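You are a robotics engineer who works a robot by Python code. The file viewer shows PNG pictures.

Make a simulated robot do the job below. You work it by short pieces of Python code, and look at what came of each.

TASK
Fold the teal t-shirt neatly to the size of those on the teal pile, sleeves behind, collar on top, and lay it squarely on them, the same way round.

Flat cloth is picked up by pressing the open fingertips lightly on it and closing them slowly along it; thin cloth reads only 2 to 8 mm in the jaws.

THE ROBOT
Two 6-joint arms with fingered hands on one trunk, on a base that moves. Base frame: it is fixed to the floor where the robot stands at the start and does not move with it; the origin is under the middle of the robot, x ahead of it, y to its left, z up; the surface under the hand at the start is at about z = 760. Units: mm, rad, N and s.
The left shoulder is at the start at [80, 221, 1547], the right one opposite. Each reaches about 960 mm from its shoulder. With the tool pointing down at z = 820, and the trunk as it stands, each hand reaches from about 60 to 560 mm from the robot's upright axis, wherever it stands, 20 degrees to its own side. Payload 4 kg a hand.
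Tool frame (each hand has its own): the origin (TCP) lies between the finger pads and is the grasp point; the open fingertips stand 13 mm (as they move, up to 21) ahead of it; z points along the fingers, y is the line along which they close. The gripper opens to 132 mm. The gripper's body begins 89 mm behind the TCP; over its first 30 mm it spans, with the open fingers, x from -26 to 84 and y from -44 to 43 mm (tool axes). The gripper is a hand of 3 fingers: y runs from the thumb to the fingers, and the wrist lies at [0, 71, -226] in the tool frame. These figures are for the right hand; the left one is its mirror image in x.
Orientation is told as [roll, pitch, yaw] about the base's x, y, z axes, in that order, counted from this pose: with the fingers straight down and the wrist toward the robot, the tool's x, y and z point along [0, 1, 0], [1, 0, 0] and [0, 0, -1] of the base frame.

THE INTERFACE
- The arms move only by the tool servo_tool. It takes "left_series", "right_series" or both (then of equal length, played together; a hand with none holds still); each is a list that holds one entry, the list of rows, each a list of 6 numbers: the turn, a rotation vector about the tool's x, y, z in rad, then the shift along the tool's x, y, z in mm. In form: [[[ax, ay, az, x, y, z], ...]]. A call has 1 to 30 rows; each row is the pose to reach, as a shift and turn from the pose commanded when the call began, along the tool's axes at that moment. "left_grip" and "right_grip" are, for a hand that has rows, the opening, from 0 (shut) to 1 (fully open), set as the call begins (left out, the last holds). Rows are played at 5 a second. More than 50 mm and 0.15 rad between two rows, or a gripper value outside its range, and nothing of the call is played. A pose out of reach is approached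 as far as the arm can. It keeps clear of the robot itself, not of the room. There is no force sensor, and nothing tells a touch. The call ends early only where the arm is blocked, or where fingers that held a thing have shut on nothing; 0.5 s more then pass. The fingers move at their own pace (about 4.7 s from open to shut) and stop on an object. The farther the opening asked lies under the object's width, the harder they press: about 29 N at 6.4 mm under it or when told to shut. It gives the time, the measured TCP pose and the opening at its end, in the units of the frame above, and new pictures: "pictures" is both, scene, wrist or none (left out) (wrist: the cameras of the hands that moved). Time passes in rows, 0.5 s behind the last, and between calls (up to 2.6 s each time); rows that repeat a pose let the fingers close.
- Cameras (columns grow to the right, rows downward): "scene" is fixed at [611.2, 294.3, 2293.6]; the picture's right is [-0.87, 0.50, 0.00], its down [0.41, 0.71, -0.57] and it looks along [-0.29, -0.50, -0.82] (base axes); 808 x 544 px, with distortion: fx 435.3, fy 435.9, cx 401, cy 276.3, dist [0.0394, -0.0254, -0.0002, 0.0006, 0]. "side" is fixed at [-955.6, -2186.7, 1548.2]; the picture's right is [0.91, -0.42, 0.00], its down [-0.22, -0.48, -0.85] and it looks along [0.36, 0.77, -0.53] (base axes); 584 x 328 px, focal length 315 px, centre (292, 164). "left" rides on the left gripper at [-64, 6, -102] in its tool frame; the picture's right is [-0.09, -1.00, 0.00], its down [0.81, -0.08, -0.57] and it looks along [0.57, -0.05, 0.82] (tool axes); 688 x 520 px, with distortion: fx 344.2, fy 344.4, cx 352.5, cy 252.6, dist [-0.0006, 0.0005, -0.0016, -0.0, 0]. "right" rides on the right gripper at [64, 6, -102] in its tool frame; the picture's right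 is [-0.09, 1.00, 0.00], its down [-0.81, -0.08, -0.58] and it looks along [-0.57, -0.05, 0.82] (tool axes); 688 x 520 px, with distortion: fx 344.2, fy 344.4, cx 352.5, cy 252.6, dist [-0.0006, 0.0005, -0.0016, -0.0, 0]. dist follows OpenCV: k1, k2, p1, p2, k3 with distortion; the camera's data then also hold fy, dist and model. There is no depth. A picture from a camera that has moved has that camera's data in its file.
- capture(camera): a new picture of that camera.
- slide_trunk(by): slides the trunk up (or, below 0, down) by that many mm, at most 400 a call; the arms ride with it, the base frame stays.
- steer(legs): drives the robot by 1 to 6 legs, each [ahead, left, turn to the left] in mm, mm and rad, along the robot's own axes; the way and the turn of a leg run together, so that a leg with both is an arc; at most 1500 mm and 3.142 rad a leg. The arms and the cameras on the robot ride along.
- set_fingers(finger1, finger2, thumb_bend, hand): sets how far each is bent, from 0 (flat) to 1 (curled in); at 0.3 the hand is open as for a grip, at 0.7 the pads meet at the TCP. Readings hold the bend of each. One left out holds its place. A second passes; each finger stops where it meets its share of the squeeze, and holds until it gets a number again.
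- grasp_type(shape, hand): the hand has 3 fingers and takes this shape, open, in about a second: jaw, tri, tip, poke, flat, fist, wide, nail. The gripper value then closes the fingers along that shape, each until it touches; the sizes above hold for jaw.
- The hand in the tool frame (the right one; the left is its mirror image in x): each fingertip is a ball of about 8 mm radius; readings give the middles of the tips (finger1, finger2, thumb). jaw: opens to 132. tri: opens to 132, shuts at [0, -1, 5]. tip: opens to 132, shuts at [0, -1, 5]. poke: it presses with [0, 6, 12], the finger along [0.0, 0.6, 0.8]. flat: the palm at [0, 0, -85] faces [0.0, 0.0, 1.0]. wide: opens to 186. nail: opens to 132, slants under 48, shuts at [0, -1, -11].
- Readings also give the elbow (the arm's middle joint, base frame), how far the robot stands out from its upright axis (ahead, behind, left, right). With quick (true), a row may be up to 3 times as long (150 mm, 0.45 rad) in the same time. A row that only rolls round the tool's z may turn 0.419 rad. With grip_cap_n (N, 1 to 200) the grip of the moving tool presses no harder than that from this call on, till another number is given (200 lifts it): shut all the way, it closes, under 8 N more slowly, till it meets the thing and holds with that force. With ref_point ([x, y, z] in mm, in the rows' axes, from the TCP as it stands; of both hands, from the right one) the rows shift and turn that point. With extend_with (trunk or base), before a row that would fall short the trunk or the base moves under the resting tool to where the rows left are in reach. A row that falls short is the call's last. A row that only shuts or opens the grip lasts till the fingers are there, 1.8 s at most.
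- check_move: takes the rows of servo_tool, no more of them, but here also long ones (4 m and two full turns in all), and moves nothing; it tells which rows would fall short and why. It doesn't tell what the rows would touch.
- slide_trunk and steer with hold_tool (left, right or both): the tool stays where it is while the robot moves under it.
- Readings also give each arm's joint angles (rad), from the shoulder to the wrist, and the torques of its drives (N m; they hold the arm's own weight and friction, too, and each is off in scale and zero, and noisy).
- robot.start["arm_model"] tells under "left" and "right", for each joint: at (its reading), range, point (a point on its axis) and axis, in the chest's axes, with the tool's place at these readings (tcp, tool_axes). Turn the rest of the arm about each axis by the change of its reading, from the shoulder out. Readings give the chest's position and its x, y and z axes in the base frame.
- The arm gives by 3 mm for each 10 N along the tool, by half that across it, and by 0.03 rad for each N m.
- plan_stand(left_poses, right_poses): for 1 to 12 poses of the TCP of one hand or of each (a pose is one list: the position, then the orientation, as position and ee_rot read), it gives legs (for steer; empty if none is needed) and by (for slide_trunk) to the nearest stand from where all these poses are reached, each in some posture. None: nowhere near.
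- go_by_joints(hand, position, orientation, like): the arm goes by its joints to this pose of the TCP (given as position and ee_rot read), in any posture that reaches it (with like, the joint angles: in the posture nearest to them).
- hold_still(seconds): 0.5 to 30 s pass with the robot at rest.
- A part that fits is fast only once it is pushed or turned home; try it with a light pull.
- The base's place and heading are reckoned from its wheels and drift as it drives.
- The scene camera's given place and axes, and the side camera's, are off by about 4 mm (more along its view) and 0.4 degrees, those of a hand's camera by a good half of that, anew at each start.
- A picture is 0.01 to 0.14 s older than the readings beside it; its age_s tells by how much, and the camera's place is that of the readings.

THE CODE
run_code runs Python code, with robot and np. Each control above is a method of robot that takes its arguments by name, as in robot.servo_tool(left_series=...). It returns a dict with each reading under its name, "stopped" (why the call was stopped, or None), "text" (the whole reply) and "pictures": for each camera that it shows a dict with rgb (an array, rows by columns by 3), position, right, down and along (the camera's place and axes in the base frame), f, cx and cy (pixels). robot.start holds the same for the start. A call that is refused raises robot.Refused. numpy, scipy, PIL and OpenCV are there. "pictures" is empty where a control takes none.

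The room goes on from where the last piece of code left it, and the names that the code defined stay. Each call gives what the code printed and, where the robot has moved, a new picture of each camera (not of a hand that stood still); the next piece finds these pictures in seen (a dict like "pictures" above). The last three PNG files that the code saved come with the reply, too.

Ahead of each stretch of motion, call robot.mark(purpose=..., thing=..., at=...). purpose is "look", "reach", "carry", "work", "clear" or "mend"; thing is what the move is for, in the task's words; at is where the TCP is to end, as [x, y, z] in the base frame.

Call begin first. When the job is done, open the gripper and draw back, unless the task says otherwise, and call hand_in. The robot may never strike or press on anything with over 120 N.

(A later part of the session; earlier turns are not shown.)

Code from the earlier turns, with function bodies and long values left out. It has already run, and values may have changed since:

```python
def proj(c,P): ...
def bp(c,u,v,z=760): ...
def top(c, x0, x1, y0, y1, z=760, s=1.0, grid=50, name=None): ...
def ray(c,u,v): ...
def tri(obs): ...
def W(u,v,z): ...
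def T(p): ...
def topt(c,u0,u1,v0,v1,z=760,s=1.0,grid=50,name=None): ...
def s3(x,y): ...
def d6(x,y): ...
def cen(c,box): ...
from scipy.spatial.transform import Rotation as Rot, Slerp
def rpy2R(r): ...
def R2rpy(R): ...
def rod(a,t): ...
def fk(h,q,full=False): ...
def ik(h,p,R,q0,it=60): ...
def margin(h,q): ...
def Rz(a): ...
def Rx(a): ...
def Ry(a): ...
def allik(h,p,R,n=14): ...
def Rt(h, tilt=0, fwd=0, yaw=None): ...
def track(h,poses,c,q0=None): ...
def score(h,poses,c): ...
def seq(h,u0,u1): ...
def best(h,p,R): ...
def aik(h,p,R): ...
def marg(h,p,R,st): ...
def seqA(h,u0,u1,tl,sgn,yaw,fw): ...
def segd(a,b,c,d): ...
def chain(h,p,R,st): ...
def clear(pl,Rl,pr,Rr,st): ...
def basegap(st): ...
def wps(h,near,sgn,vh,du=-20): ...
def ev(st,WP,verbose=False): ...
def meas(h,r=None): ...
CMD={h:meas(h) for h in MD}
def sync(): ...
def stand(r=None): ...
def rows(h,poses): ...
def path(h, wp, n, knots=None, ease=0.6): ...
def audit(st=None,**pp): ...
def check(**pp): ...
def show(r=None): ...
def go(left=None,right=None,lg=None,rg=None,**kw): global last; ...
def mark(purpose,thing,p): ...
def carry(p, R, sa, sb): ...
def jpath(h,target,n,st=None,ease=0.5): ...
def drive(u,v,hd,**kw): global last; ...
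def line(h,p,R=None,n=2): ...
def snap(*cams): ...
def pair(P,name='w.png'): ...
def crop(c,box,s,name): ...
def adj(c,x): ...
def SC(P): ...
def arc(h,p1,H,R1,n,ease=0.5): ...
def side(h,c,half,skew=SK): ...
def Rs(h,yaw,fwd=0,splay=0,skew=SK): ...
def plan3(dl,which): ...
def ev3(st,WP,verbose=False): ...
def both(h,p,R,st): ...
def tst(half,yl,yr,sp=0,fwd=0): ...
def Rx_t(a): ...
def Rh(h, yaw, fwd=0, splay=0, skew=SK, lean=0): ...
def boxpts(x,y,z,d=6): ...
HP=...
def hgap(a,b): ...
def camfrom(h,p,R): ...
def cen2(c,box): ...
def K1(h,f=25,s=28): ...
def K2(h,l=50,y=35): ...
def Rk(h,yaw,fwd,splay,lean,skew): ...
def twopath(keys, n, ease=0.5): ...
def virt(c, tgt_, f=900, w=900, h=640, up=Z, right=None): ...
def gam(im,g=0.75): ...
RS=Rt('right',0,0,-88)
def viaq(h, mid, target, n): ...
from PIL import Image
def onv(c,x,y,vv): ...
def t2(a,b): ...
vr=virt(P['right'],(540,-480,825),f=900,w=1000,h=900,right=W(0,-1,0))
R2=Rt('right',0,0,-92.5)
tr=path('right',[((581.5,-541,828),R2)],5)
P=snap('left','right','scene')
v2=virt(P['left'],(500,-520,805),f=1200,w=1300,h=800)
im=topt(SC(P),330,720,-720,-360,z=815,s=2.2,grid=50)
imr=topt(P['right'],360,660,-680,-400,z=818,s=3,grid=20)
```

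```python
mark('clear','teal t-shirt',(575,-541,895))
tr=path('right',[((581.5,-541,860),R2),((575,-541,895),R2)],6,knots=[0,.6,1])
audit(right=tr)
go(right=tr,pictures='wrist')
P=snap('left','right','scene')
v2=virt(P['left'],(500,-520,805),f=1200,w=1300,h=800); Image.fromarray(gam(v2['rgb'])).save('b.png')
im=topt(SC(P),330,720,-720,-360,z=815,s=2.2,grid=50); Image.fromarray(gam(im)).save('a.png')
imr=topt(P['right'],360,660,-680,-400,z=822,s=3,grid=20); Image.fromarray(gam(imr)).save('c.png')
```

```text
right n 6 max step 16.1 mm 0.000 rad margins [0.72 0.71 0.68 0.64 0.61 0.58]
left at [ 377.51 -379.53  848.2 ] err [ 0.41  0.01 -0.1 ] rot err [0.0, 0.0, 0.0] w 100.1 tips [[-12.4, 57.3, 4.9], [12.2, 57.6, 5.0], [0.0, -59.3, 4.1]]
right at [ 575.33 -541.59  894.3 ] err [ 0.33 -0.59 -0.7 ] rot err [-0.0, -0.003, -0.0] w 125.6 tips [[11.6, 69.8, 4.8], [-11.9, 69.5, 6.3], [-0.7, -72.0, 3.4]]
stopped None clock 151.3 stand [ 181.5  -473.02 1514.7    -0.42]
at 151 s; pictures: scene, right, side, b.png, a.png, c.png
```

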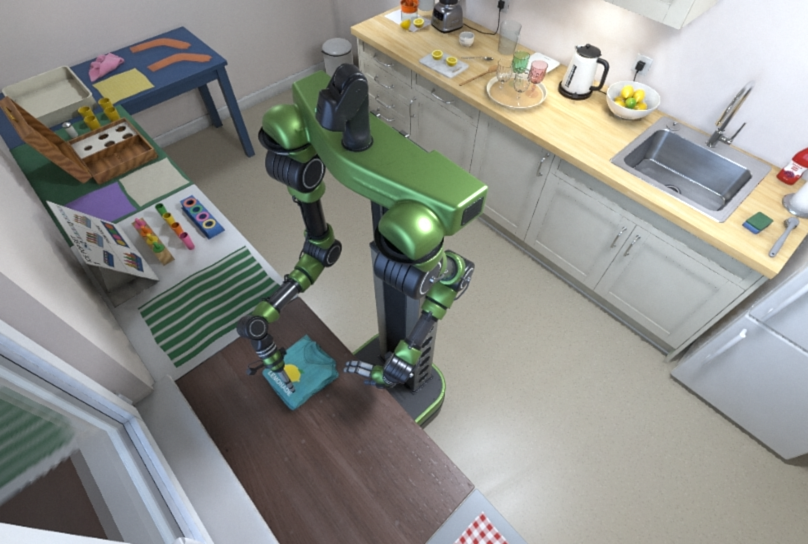

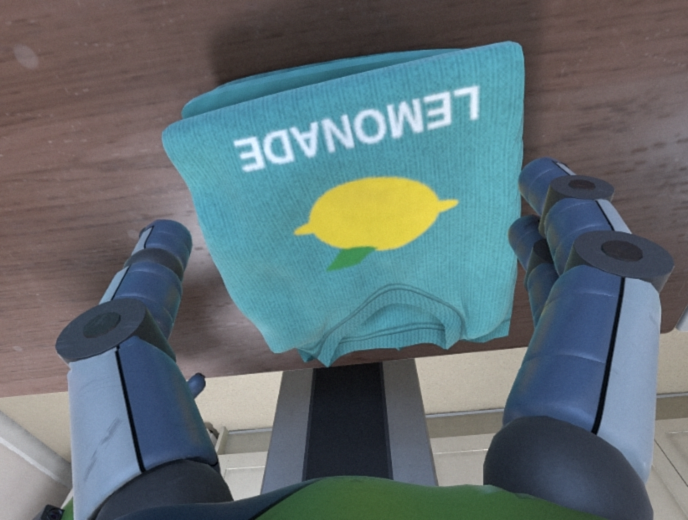

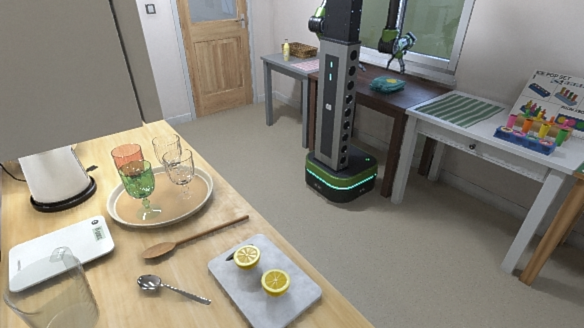

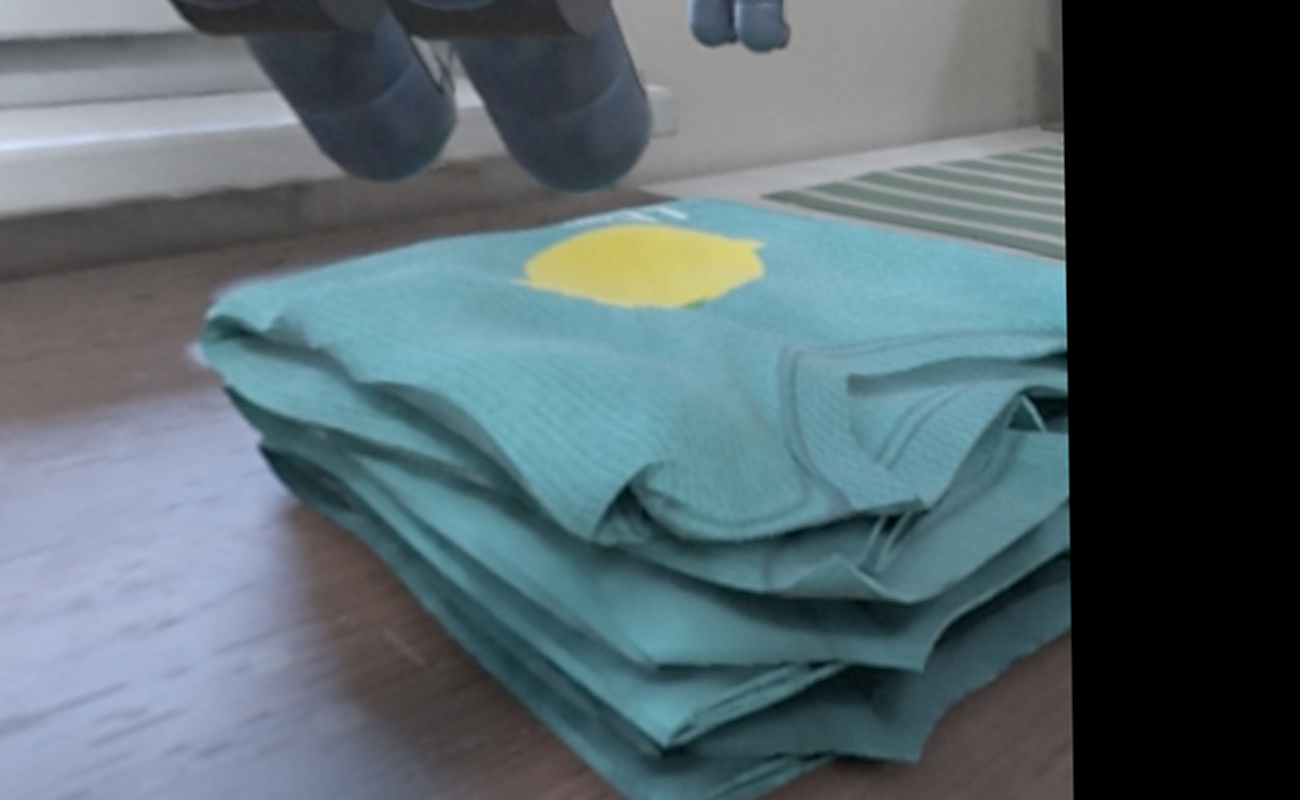

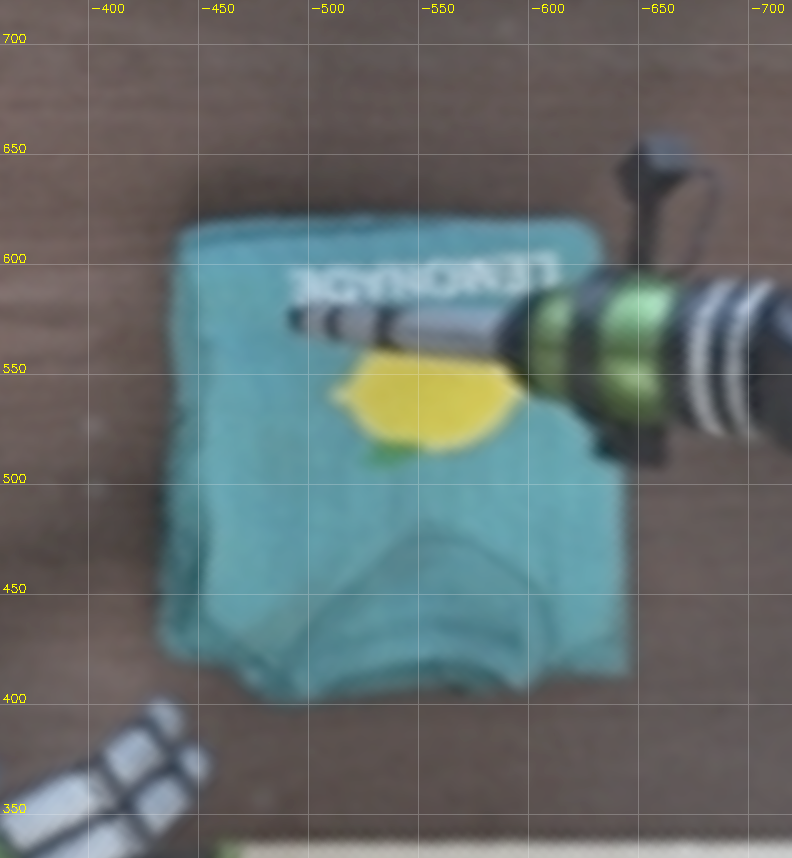

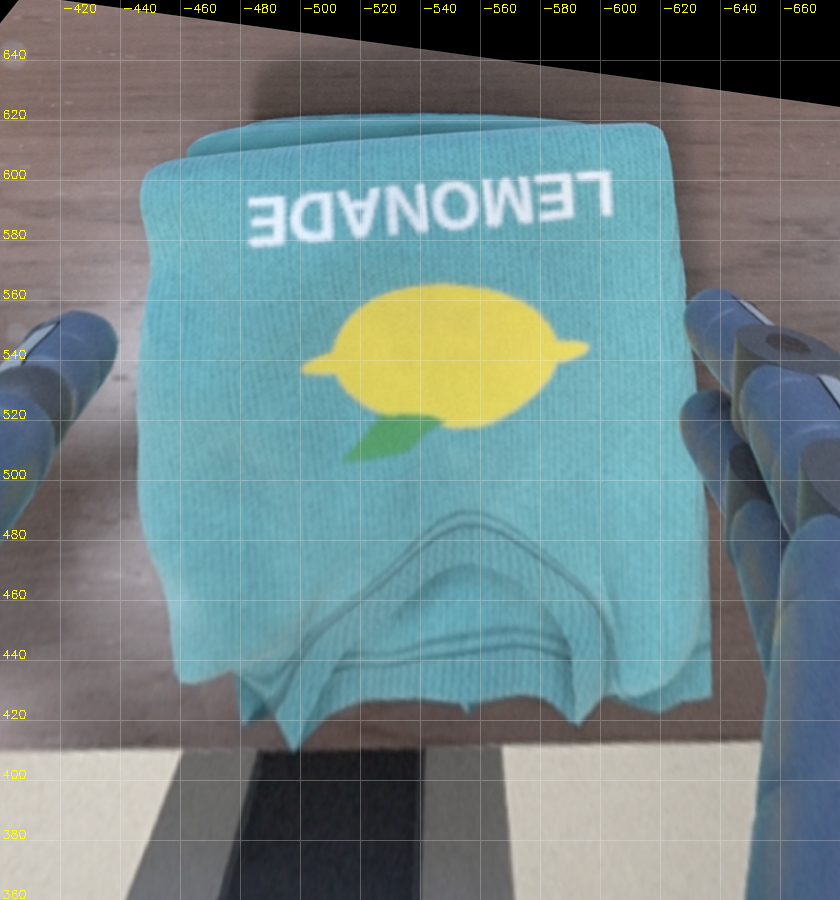

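```python
tr=path('right',[((500,-541,888),RS),((466,-541,862),RS),((463,-541,836),RS),((459,-540,828),RS)],12,knots=[0,.33,.58,.8,1],ease=0.4)
audit(right=tr); check(right=tr)
print(min(hgap(CMD['left'],x) for x in tr), min(clear(*CMD['left'],*x,stand()) for x in tr))
print(np.array([p for p,R in tr]).round(1))
```

```text
right n 12 max step 19.7 mm 0.022 rad margins [0.59 0.59 0.6  0.61 0.64 0.66 0.69 0.74 0.77 0.77 0.76 0.76]
every row is in reach
right fingertips at the last pose, as now bent (base frame): [[592.0, -495.0, 823.0], [569.0, -501.0, 822.0], [546.0, -361.0, 824.0]]
93.58138695484834 180.3181069548965
[[ 559.6 -541.   894.7]
 [ 541.9 -541.   893.8]
 [ 523.3 -541.   891.9]
 [ 505.2 -541.   889.1]
 [ 488.  -541.   883.4]
 [ 472.2 -541.   871.7]
 [ 465.5 -541.   859.4]
 [ 464.2 -541.   846.2]
 [ 463.1 -541.   836.5]
 [ 461.7 -540.8  831.9]
 [ 460.3 -540.4  829. ]
 [ 459.  -540.   828. ]]
at 151 s; pictures: scene, side
```

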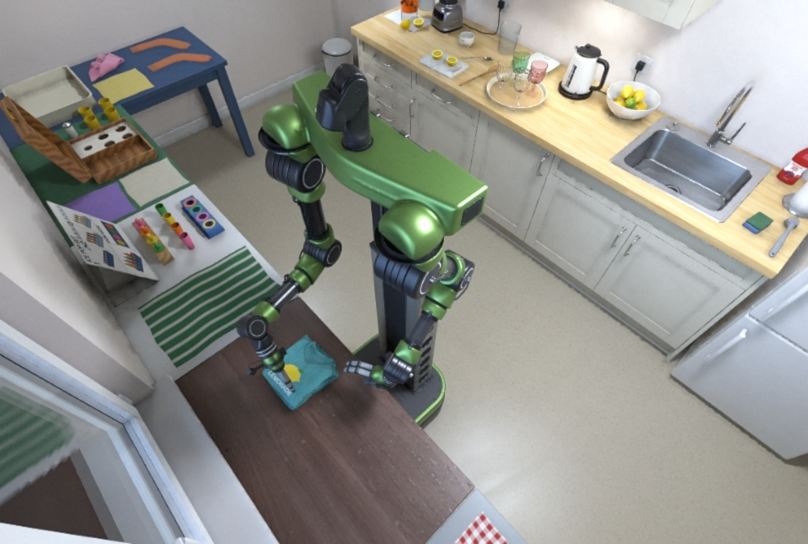

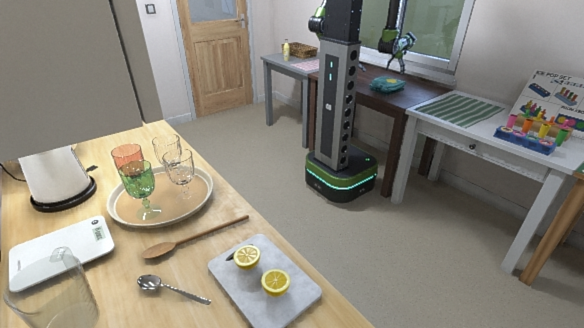

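```python
mark('work','shoulders of the teal t-shirt: pat them flat',(459,-540,828))
go(right=tr,pictures='wrist')
P=snap('left','right','scene')
v2=virt(P['left'],(500,-520,805),f=1200,w=1300,h=800); Image.fromarray(gam(v2['rgb'])).save('b.png')
im=topt(SC(P),330,720,-720,-360,z=815,s=2.2,grid=50); Image.fromarray(gam(im)).save('a.png')
```

```text
left at [ 377.3  -379.59  848.2 ] err [ 0.2  -0.04 -0.1 ] rot err [0.0, 0.0, 0.0] w 100.1 tips [[-12.4, 57.3, 4.9], [12.2, 57.6, 5.0], [0.0, -59.3, 4.1]]
right at [ 459.62 -540.93  828.2 ] err [ 0.62 -0.93  0.2 ] rot err [-0.002, -0.005, 0.002] w 125.6 tips [[11.6, 69.8, 4.8], [-11.9, 69.5, 6.3], [-0.7, -72.0, 3.4]]
stopped None clock 153.9 stand [ 181.06 -473.13 1514.7    -0.42]
at 154 s; pictures: scene, right, side, b.png, a.png
```

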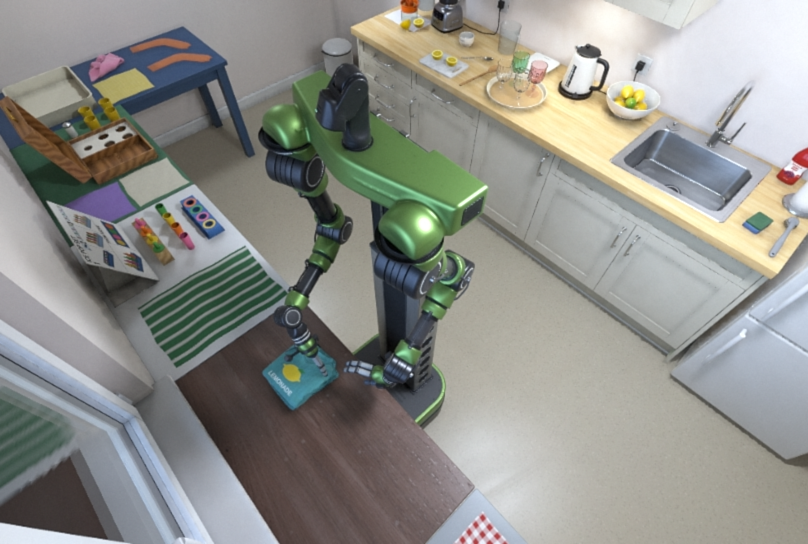

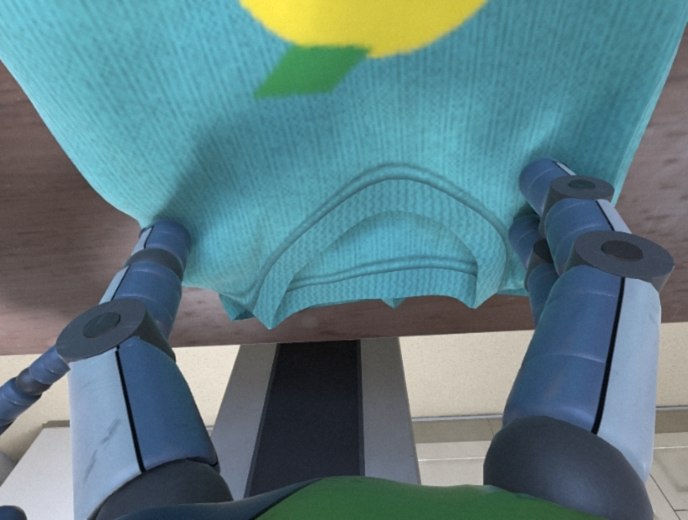

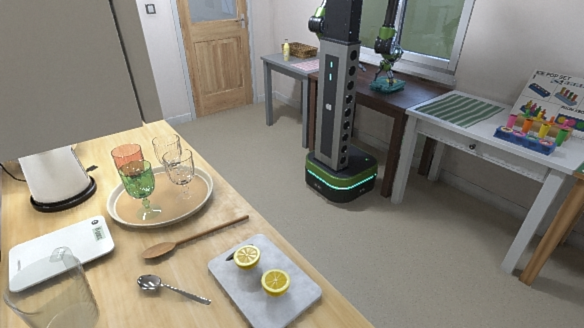

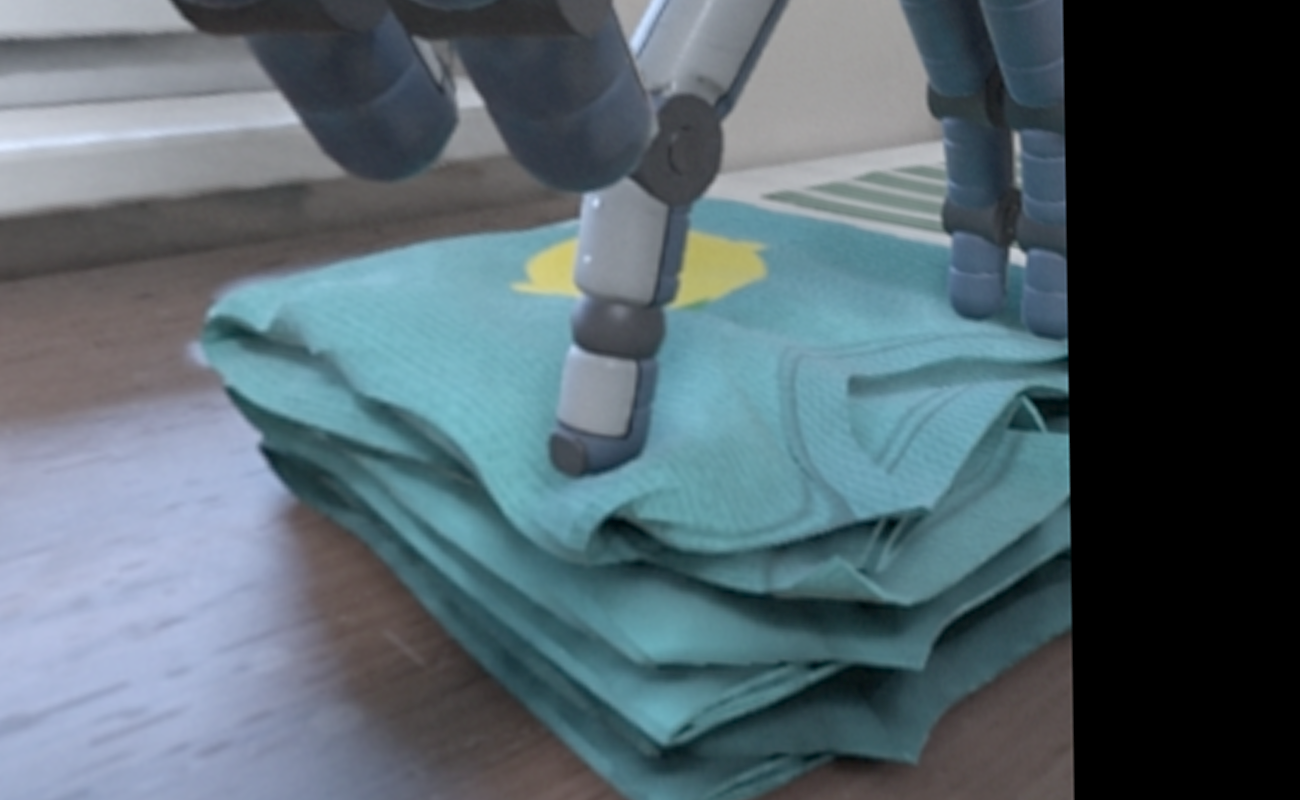

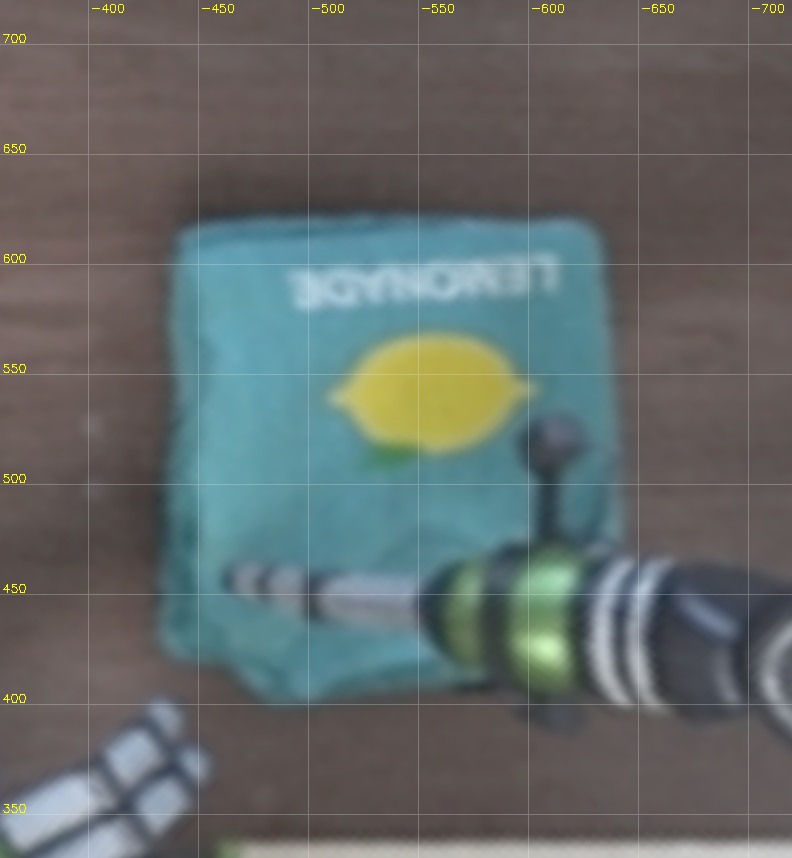

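```python
RL=CMD['left'][1]
trR=path('right',[((459,-540,865),RS),((462,-570,930),RS),((465,-690,1000),RS)],12,knots=[0,.25,.52,1])
trL=path('left',[((385,-350,885),RL),((400,-285,960),RL)],12,knots=[0,.4,1])
audit(left=trL,right=trR); check(left=trL,right=trR)
print(min(hgap(a,b) for a,b in zip(trL,trR)))
```

```text
left n 12 max step 17.3 mm 0.000 rad margins [0.37 0.37 0.36 0.36 0.36 0.37 0.38 0.39 0.41 0.41 0.38 0.35]
right n 12 max step 32.2 mm 0.000 rad margins [ 0.76  0.75  0.7   0.64  0.56  0.47  0.4   0.32  0.21  0.12  0.04 -0.01]
clear 182
left hand would fall short: row 2, 3, 4, 5, 6, 7, 8, 9, 10, 11, 12 (row 2: the arm would meet the robot's body; short by 9.0 mm and 0.0 rad; no clear posture reaches the last pose from here; it does with the base 71.0 mm ahead and 71.0 to the left; it does with the tool turned by [0.105, -0.105, 0.227] rad about the base axes; with extend_with the robot looks for a place from which the rows are in reach)
right hand would fall short: row 12 (row 12: the arm would meet the robot's body; short by 4.0 mm and 0.0 rad; the last pose is in reach with the trunk moved by 50.0 mm; with extend_with the robot looks for a place from which the rows are in reach)
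left fingertips at the last pose, as now bent (base frame): [[468.0, -225.0, 1006.0], [486.0, -209.0, 1006.0], [431.0, -174.0, 908.0]]
right fingertips at the last pose, as now bent (base frame): [[630.0, -640.0, 995.0], [607.0, -646.0, 994.0], [583.0, -506.0, 996.0]]
95.44246040385514
at 154 s; pictures: scene, side
```

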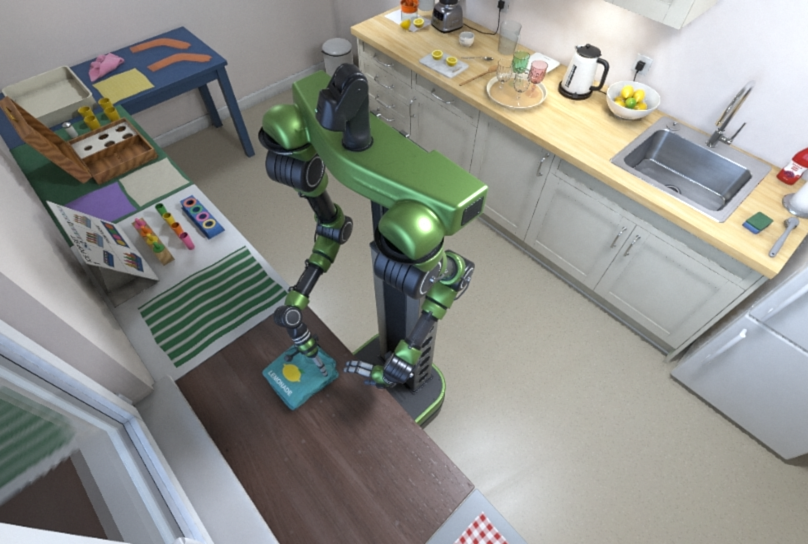

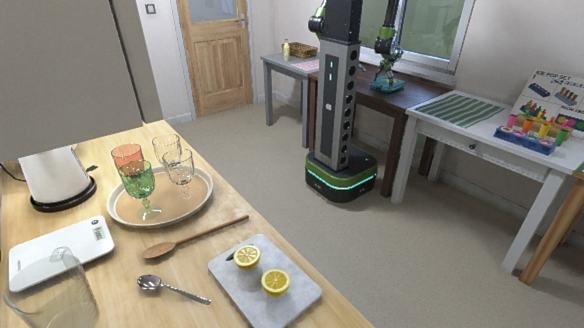

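```python
trR=path('right',[((459,-540,865),RS),((466,-570,920),RS),((485,-700,965),RS)],12,knots=[0,.25,.52,1])
opts=[((420,-355,875),(470,-285,940),Rz(-12)@RL),((425,-355,875),(490,-285,940),RL),((415,-355,875),(460,-280,940),Rz(12)@RL)]
C=[]
for a,b,Rb in opts:
    trL=path('left',[(a,Slerp([0,1],Rot.from_matrix([RL,Rb]))(0.35).as_matrix()),(b,Rb)],12,knots=[0,.4,1]);C.append(trL)
    audit(left=trL,right=trR); check(left=trL,right=trR)
    print(min(hgap(a,b) for a,b in zip(trL,trR)));print()
```

```text
left n 12 max step 18.7 mm 0.025 rad margins [0.38 0.4  0.42 0.44 0.47 0.5  0.54 0.53 0.47 0.41 0.37 0.34]
right n 12 max step 28.4 mm 0.000 rad margins [0.76 0.74 0.7  0.65 0.57 0.5  0.45 0.35 0.25 0.16 0.09 0.04]
clear 179
left hand would fall short: row 2, 3, 4, 5, 6, 7, 8, 9, 10, 11, 12 (row 2: the arm would meet the robot's body; short by 8.0 mm and 0.017 rad; the last pose is in reach with the trunk moved by 50.0 mm; with extend_with the robot looks for a place from which the rows are in reach)
left fingertips at the last pose, as now bent (base frame): [[529.0, -213.0, 986.0], [550.0, -201.0, 986.0], [504.0, -155.0, 888.0]]
right fingertips at the last pose, as now bent (base frame): [[652.0, -646.0, 960.0], [629.0, -652.0, 959.0], [605.0, -511.0, 961.0]]
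91.43994150584454

left n 12 max step 20.1 mm 0.000 rad margins [0.38 0.39 0.41 0.43 0.45 0.48 0.51 0.54 0.54 0.49 0.45 0.42]
right n 12 max step 28.4 mm 0.000 rad margins [0.76 0.74 0.7  0.65 0.57 0.5  0.45 0.35 0.25 0.16 0.09 0.04]
clear 179
left hand would fall short: row 2, 3, 4, 5, 6, 7, 8, 9, 10, 11, 12 (row 2: the arm would meet the robot's body; short by 5.0 mm and 0.0 rad; no clear posture reaches the last pose from here; it does with the base 0.0 mm ahead and 100.0 to the left; it does with the tool turned by [-0.209, -0.052, -0.157] rad about the base axes; with extend_with the robot looks for a place from which the rows are in reach)
left fingertips at the last pose, as now bent (base frame): [[556.0, -206.0, 986.0], [574.0, -190.0, 986.0], [519.0, -155.0, 888.0]]
right fingertips at the last pose, as now bent (base frame): [[652.0, -646.0, 960.0], [629.0, -652.0, 959.0], [605.0, -511.0, 961.0]]
90.03785032761276

left n 12 max step 18.9 mm 0.025 rad margins [0.37 0.38 0.39 0.4  0.41 0.42 0.43 0.44 0.46 0.47 0.46 0.45]
right n 12 max step 28.4 mm 0.000 rad margins [0.76 0.74 0.7  0.65 0.57 0.5  0.45 0.35 0.25 0.16 0.09 0.04]
clear 180
left hand would fall short: row 3, 4, 5, 6, 7, 8, 9, 10, 11, 12 (row 3: the arm would meet the robot's body; short by 11.0 mm and 0.017 rad; no clear posture reaches the last pose from here; it does with the base 100.0 mm ahead and 0.0 to the left; it does with the tool turned by [0.297, 0.436, -0.017] rad about the base axes; with extend_with the robot looks for a place from which the rows are in reach)
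left fingertips at the last pose, as now bent (base frame): [[532.0, -203.0, 986.0], [546.0, -184.0, 986.0], [485.0, -161.0, 888.0]]
right fingertips at the last pose, as now bent (base frame): [[652.0, -646.0, 960.0], [629.0, -652.0, 959.0], [605.0, -511.0, 961.0]]
91.41969629522936
at 154 s; pictures: scene, side
```

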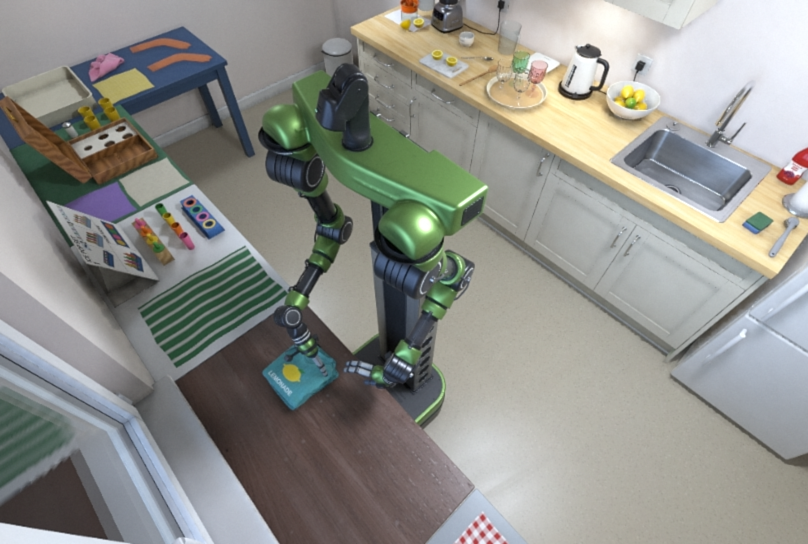

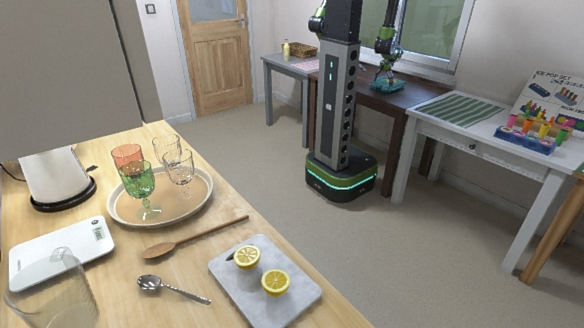

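```python
import itertools
res=[]
for dp in [(60,90,60),(20,100,40),(90,60,40),(40,110,20),(80,100,80)]:
    for rv in [(0,0,0),(20,0,0),(-20,0,0),(0,20,0),(0,-20,0),(0,0,-25),(15,15,-20),(20,0,-25),(0,20,-25)]:
        Rb=Rot.from_rotvec(np.radians(rv)).as_matrix()@RL
        trL=path('left',[(CMD['left'][0]+dp,Rb)],12)
        t=robot.check_move(left_series=[rows('left',trL)])['text']
        ok='every row is in reach' in t
        if ok: res.append((dp,rv)); print(dp,rv,'OK',min(marg('left',p,R,stand()) for p,R in trL).round(2))
print(len(res))
```

```text
(90, 60, 40) (20, 0, 0) OK 0.37
(90, 60, 40) (20, 0, -25) OK 0.38
2
at 154 s; pictures: scene, side
```

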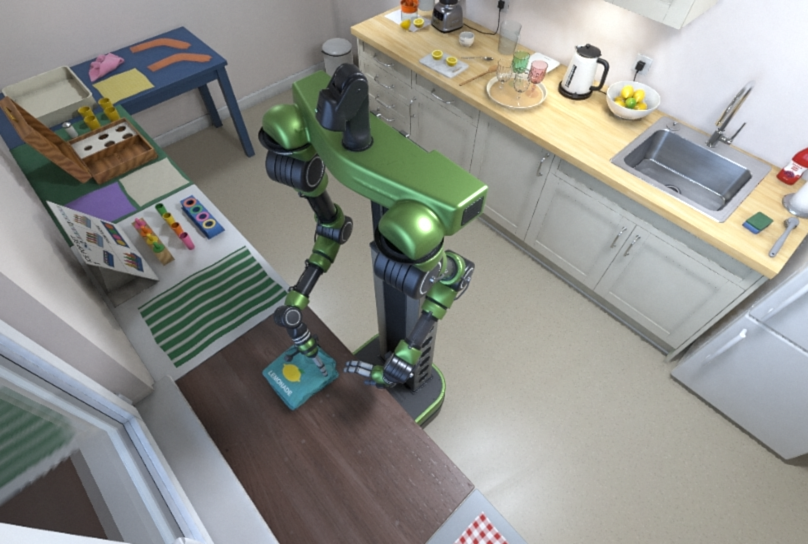

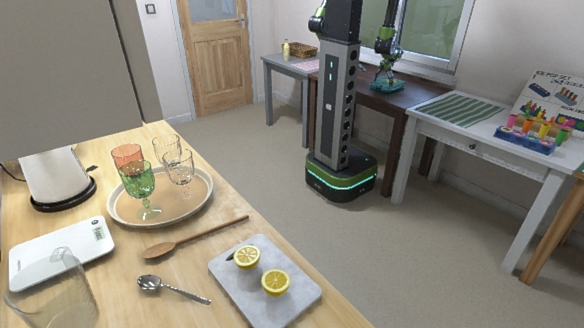

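```python
for dp,rv in [((100,110,75),(42,0,-15)),((110,100,60),(40,0,-20)),((100,90,60),(35,0,0))]:
    Rb=Rot.from_rotvec(np.radians(rv)).as_matrix()@RL
    trL=path('left',[(CMD['left'][0]+dp,Rb)],12)
    t=robot.check_move(left_series=[rows('left',trL)],right_series=[rows('right',trR)])['text']
    print(dp,rv,t[:200]); audit(left=trL,right=trR); print(min(hgap(a,b) for a,b in zip(trL,trR)))
    # lowest point of the left hand and its nearest approach to the pile
    pts=np.concatenate([(HP*[-1,1,1])@R.T+p for p,R in trL]); print('low',pts[:,2].min().round(),'rightmost under z860',pts[pts[:,2]<860][:,1].min().round())
    if 'every row is in reach' in t: break
```

```text
(100, 110, 75) (42, 0, -15) every row is in reach
left fingertips at the last pose, as now bent (base frame): [[532.0, -218.0, 933.0], [554.0, -210.0, 939.0], [507.0, -109.0, 901.0]]
right fingertips at the last pose, as now ben
left n 12 max step 18.5 mm 0.086 rad margins [0.37 0.38 0.38 0.39 0.41 0.43 0.44 0.42 0.4  0.39 0.38 0.38]
right n 12 max step 28.4 mm 0.000 rad margins [0.76 0.74 0.7  0.65 0.57 0.5  0.45 0.35 0.25 0.16 0.09 0.04]
clear 183
94.82274621309118
low 811.0 rightmost under z860 -402.0
at 154 s; pictures: scene, side
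```

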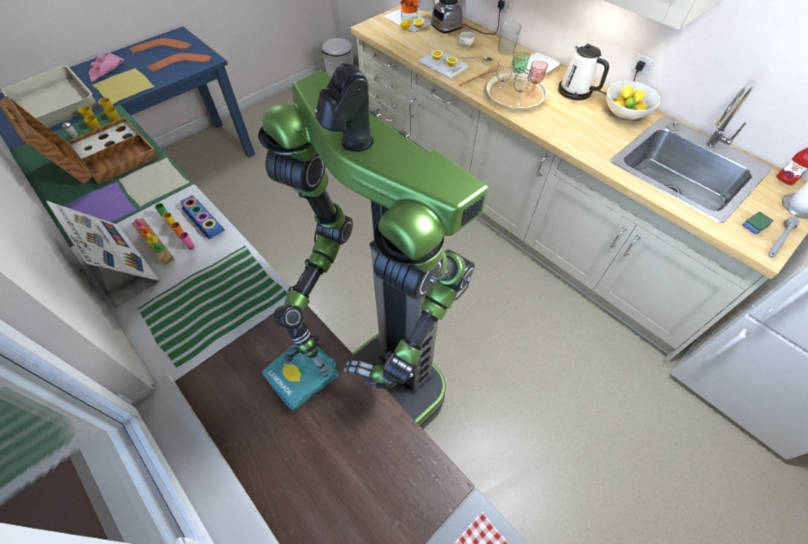

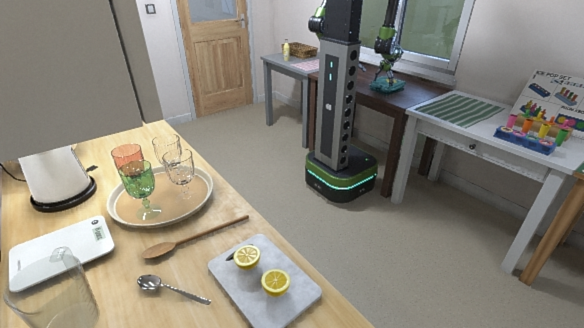

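```python
trR=path('right',[((459,-540,865),RS),((468,-570,915),RS),((505,-715,950),RS)],12,knots=[0,.25,.5,1])
t=robot.check_move(left_series=[rows('left',trL)],right_series=[rows('right',trR)])['text'];print(t[:60]);audit(left=trL,right=trR)
assert 'every row is in reach' in t
mark('clear','teal t-shirt on the teal pile',(505,-715,950))
go(left=trL,right=trR,lg=125,pictures='wrist')
P=snap('left','right','scene','side')
im=topt(SC(P),330,720,-720,-360,z=815,s=2.2,grid=50); Image.fromarray(gam(im)).save('a.png')
vl=virt(P['left'],(510,-540,805),f=1100,w=1100,h=700); Image.fromarray(gam(vl['rgb'])).save('b.png')
vr=virt(P['right'],(510,-540,805),f=900,w=1100,h=800); Image.fromarray(gam(vr['rgb'])).save('c.png')
```

```text
every row is in reach
left fingertips at the last pose, as n
left n 12 max step 18.5 mm 0.086 rad margins [0.37 0.38 0.38 0.39 0.41 0.43 0.44 0.42 0.4  0.39 0.38 0.38]
right n 12 max step 30.4 mm 0.000 rad margins [0.76 0.74 0.7  0.65 0.57 0.51 0.44 0.34 0.24 0.15 0.09 0.04]
clear 183
left at [ 477.8  -269.78  922.7 ] err [ 0.7  -0.23 -0.6 ] rot err [0.002, 0.004, 0.002] w 126.3 tips [[-11.7, 70.2, 5.5], [12.3, 69.7, 4.2], [0.1, -71.8, 4.3]]
right at [ 505.44 -715.7   949.8 ] err [ 0.44 -0.7  -0.2 ] rot err [-0.004, -0.0, 0.002] w 125.6 tips [[11.6, 69.8, 4.8], [-11.9, 69.5, 6.3], [-0.7, -72.0, 3.4]]
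stopped None clock 157.0 stand [ 181.71 -472.97 1514.7    -0.42]
at 157 s; pictures: scene, right, left, side, a.png, b.png, c.png
```

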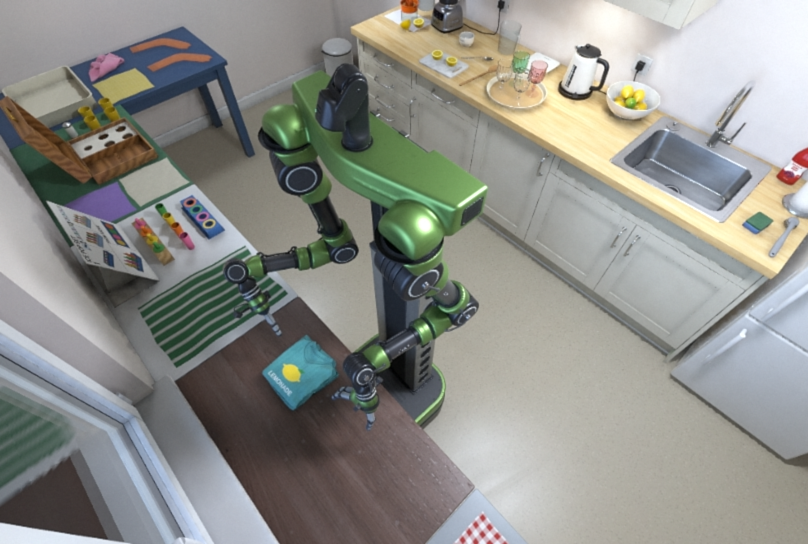

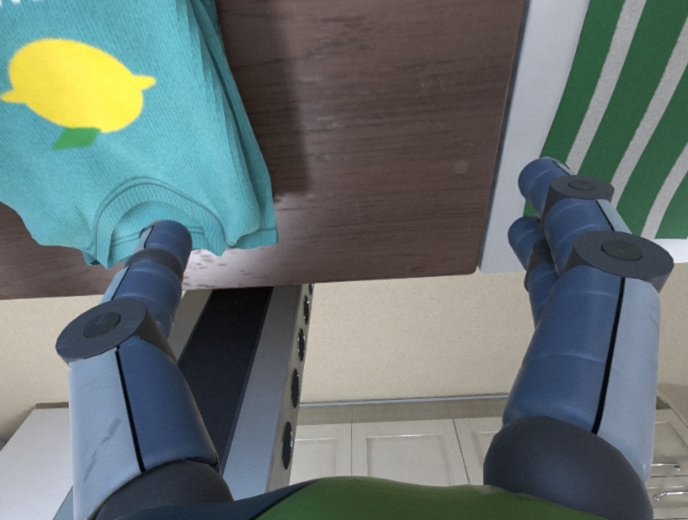

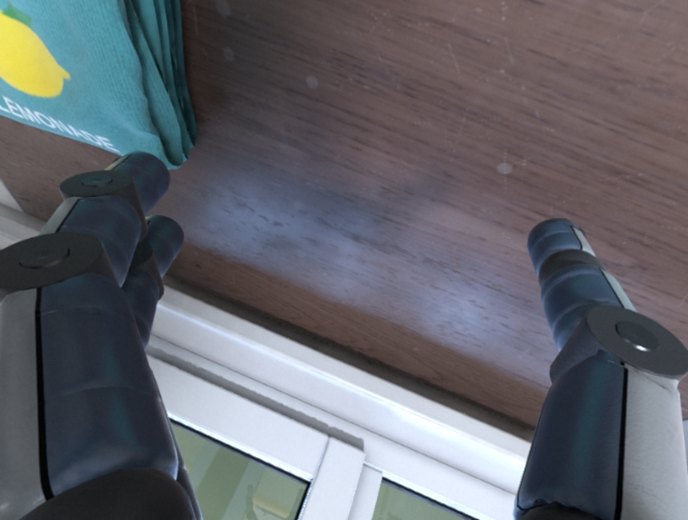

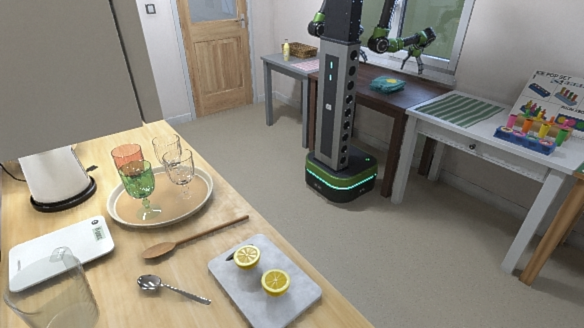

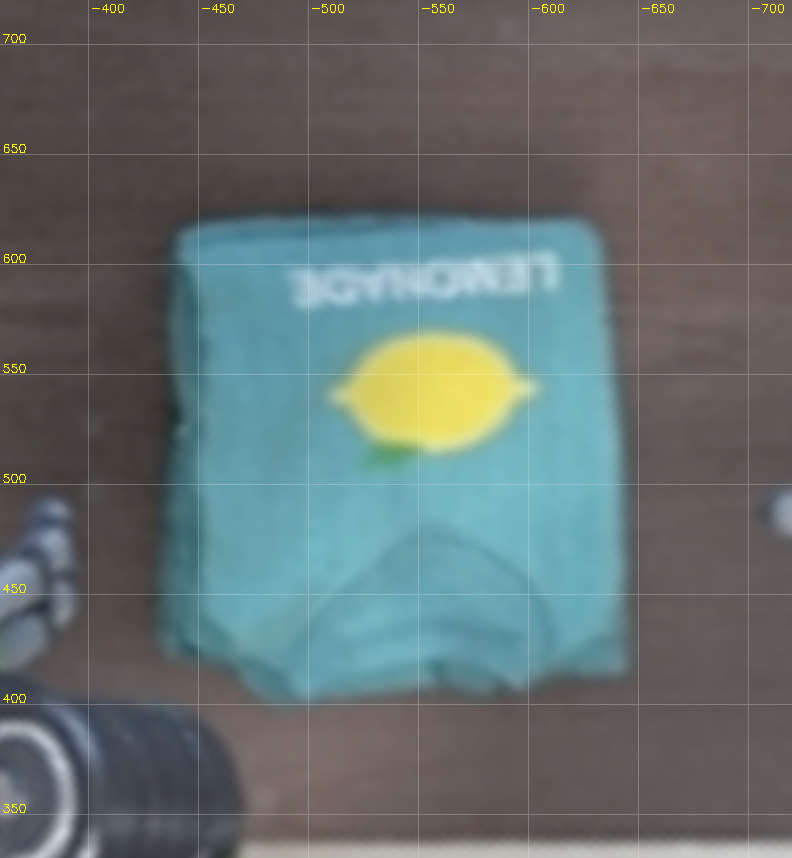

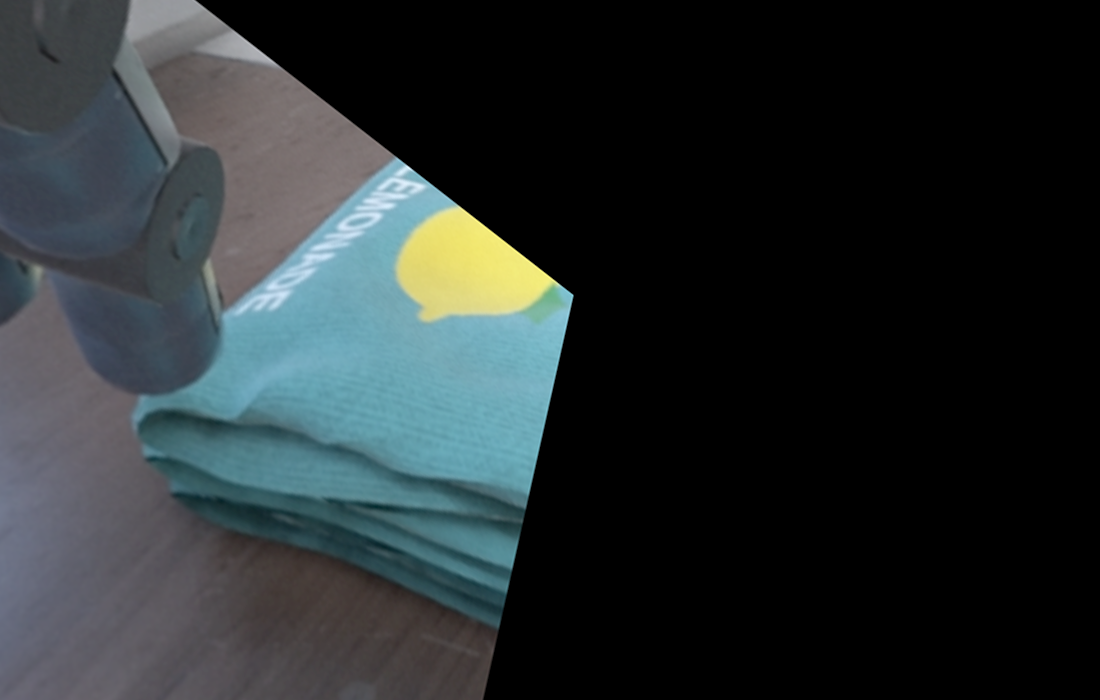

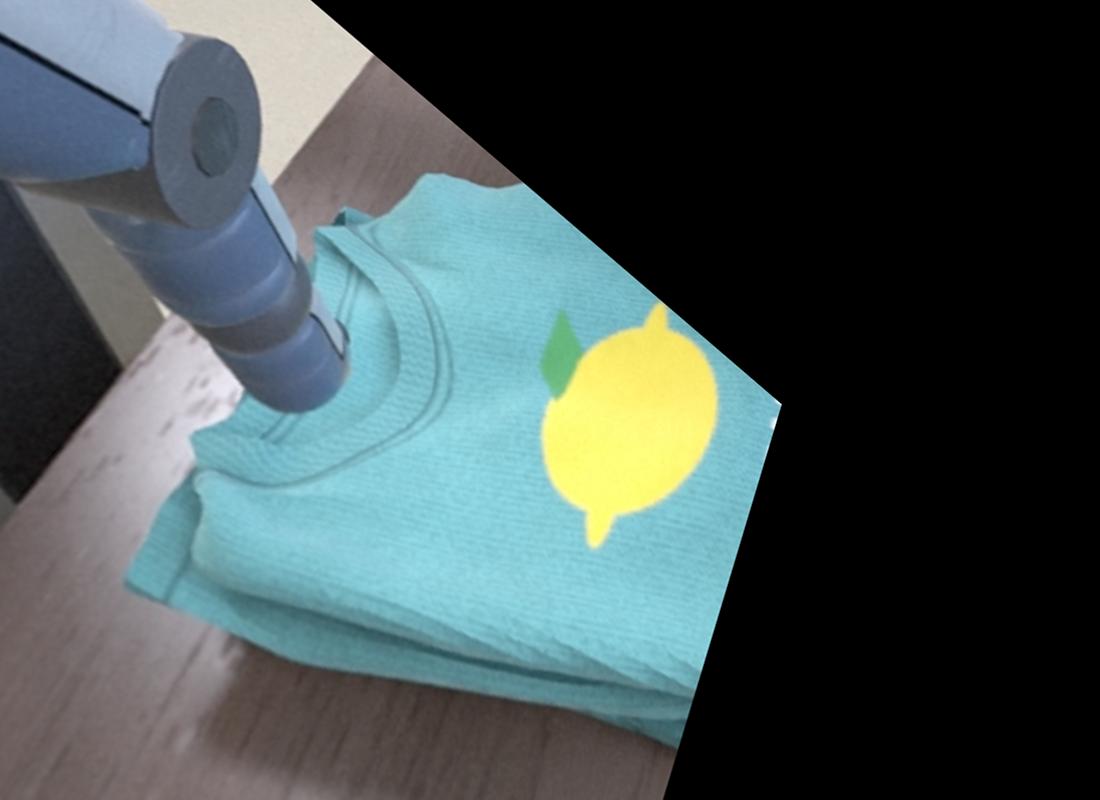

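```python
P0=robot.start['pictures']
P=snap('scene','side')
a=topt(SC(P0),350,680,-700,-380,z=784,s=2,grid=50); b=topt(SC(P),350,680,-700,-380,z=822,s=2,grid=50)
Image.fromarray(gam(np.hstack([a,b]))).save('a.png')
Image.fromarray(np.vstack([P0['scene']['rgb'],P['scene']['rgb']])).save('b.png')
Image.fromarray(np.vstack([P0['side']['rgb'],P['side']['rgb']])).resize((1168,1312),Image.BICUBIC).save('c.png')
```

```text
at 157 s; pictures: a.png, b.png, c.png
```

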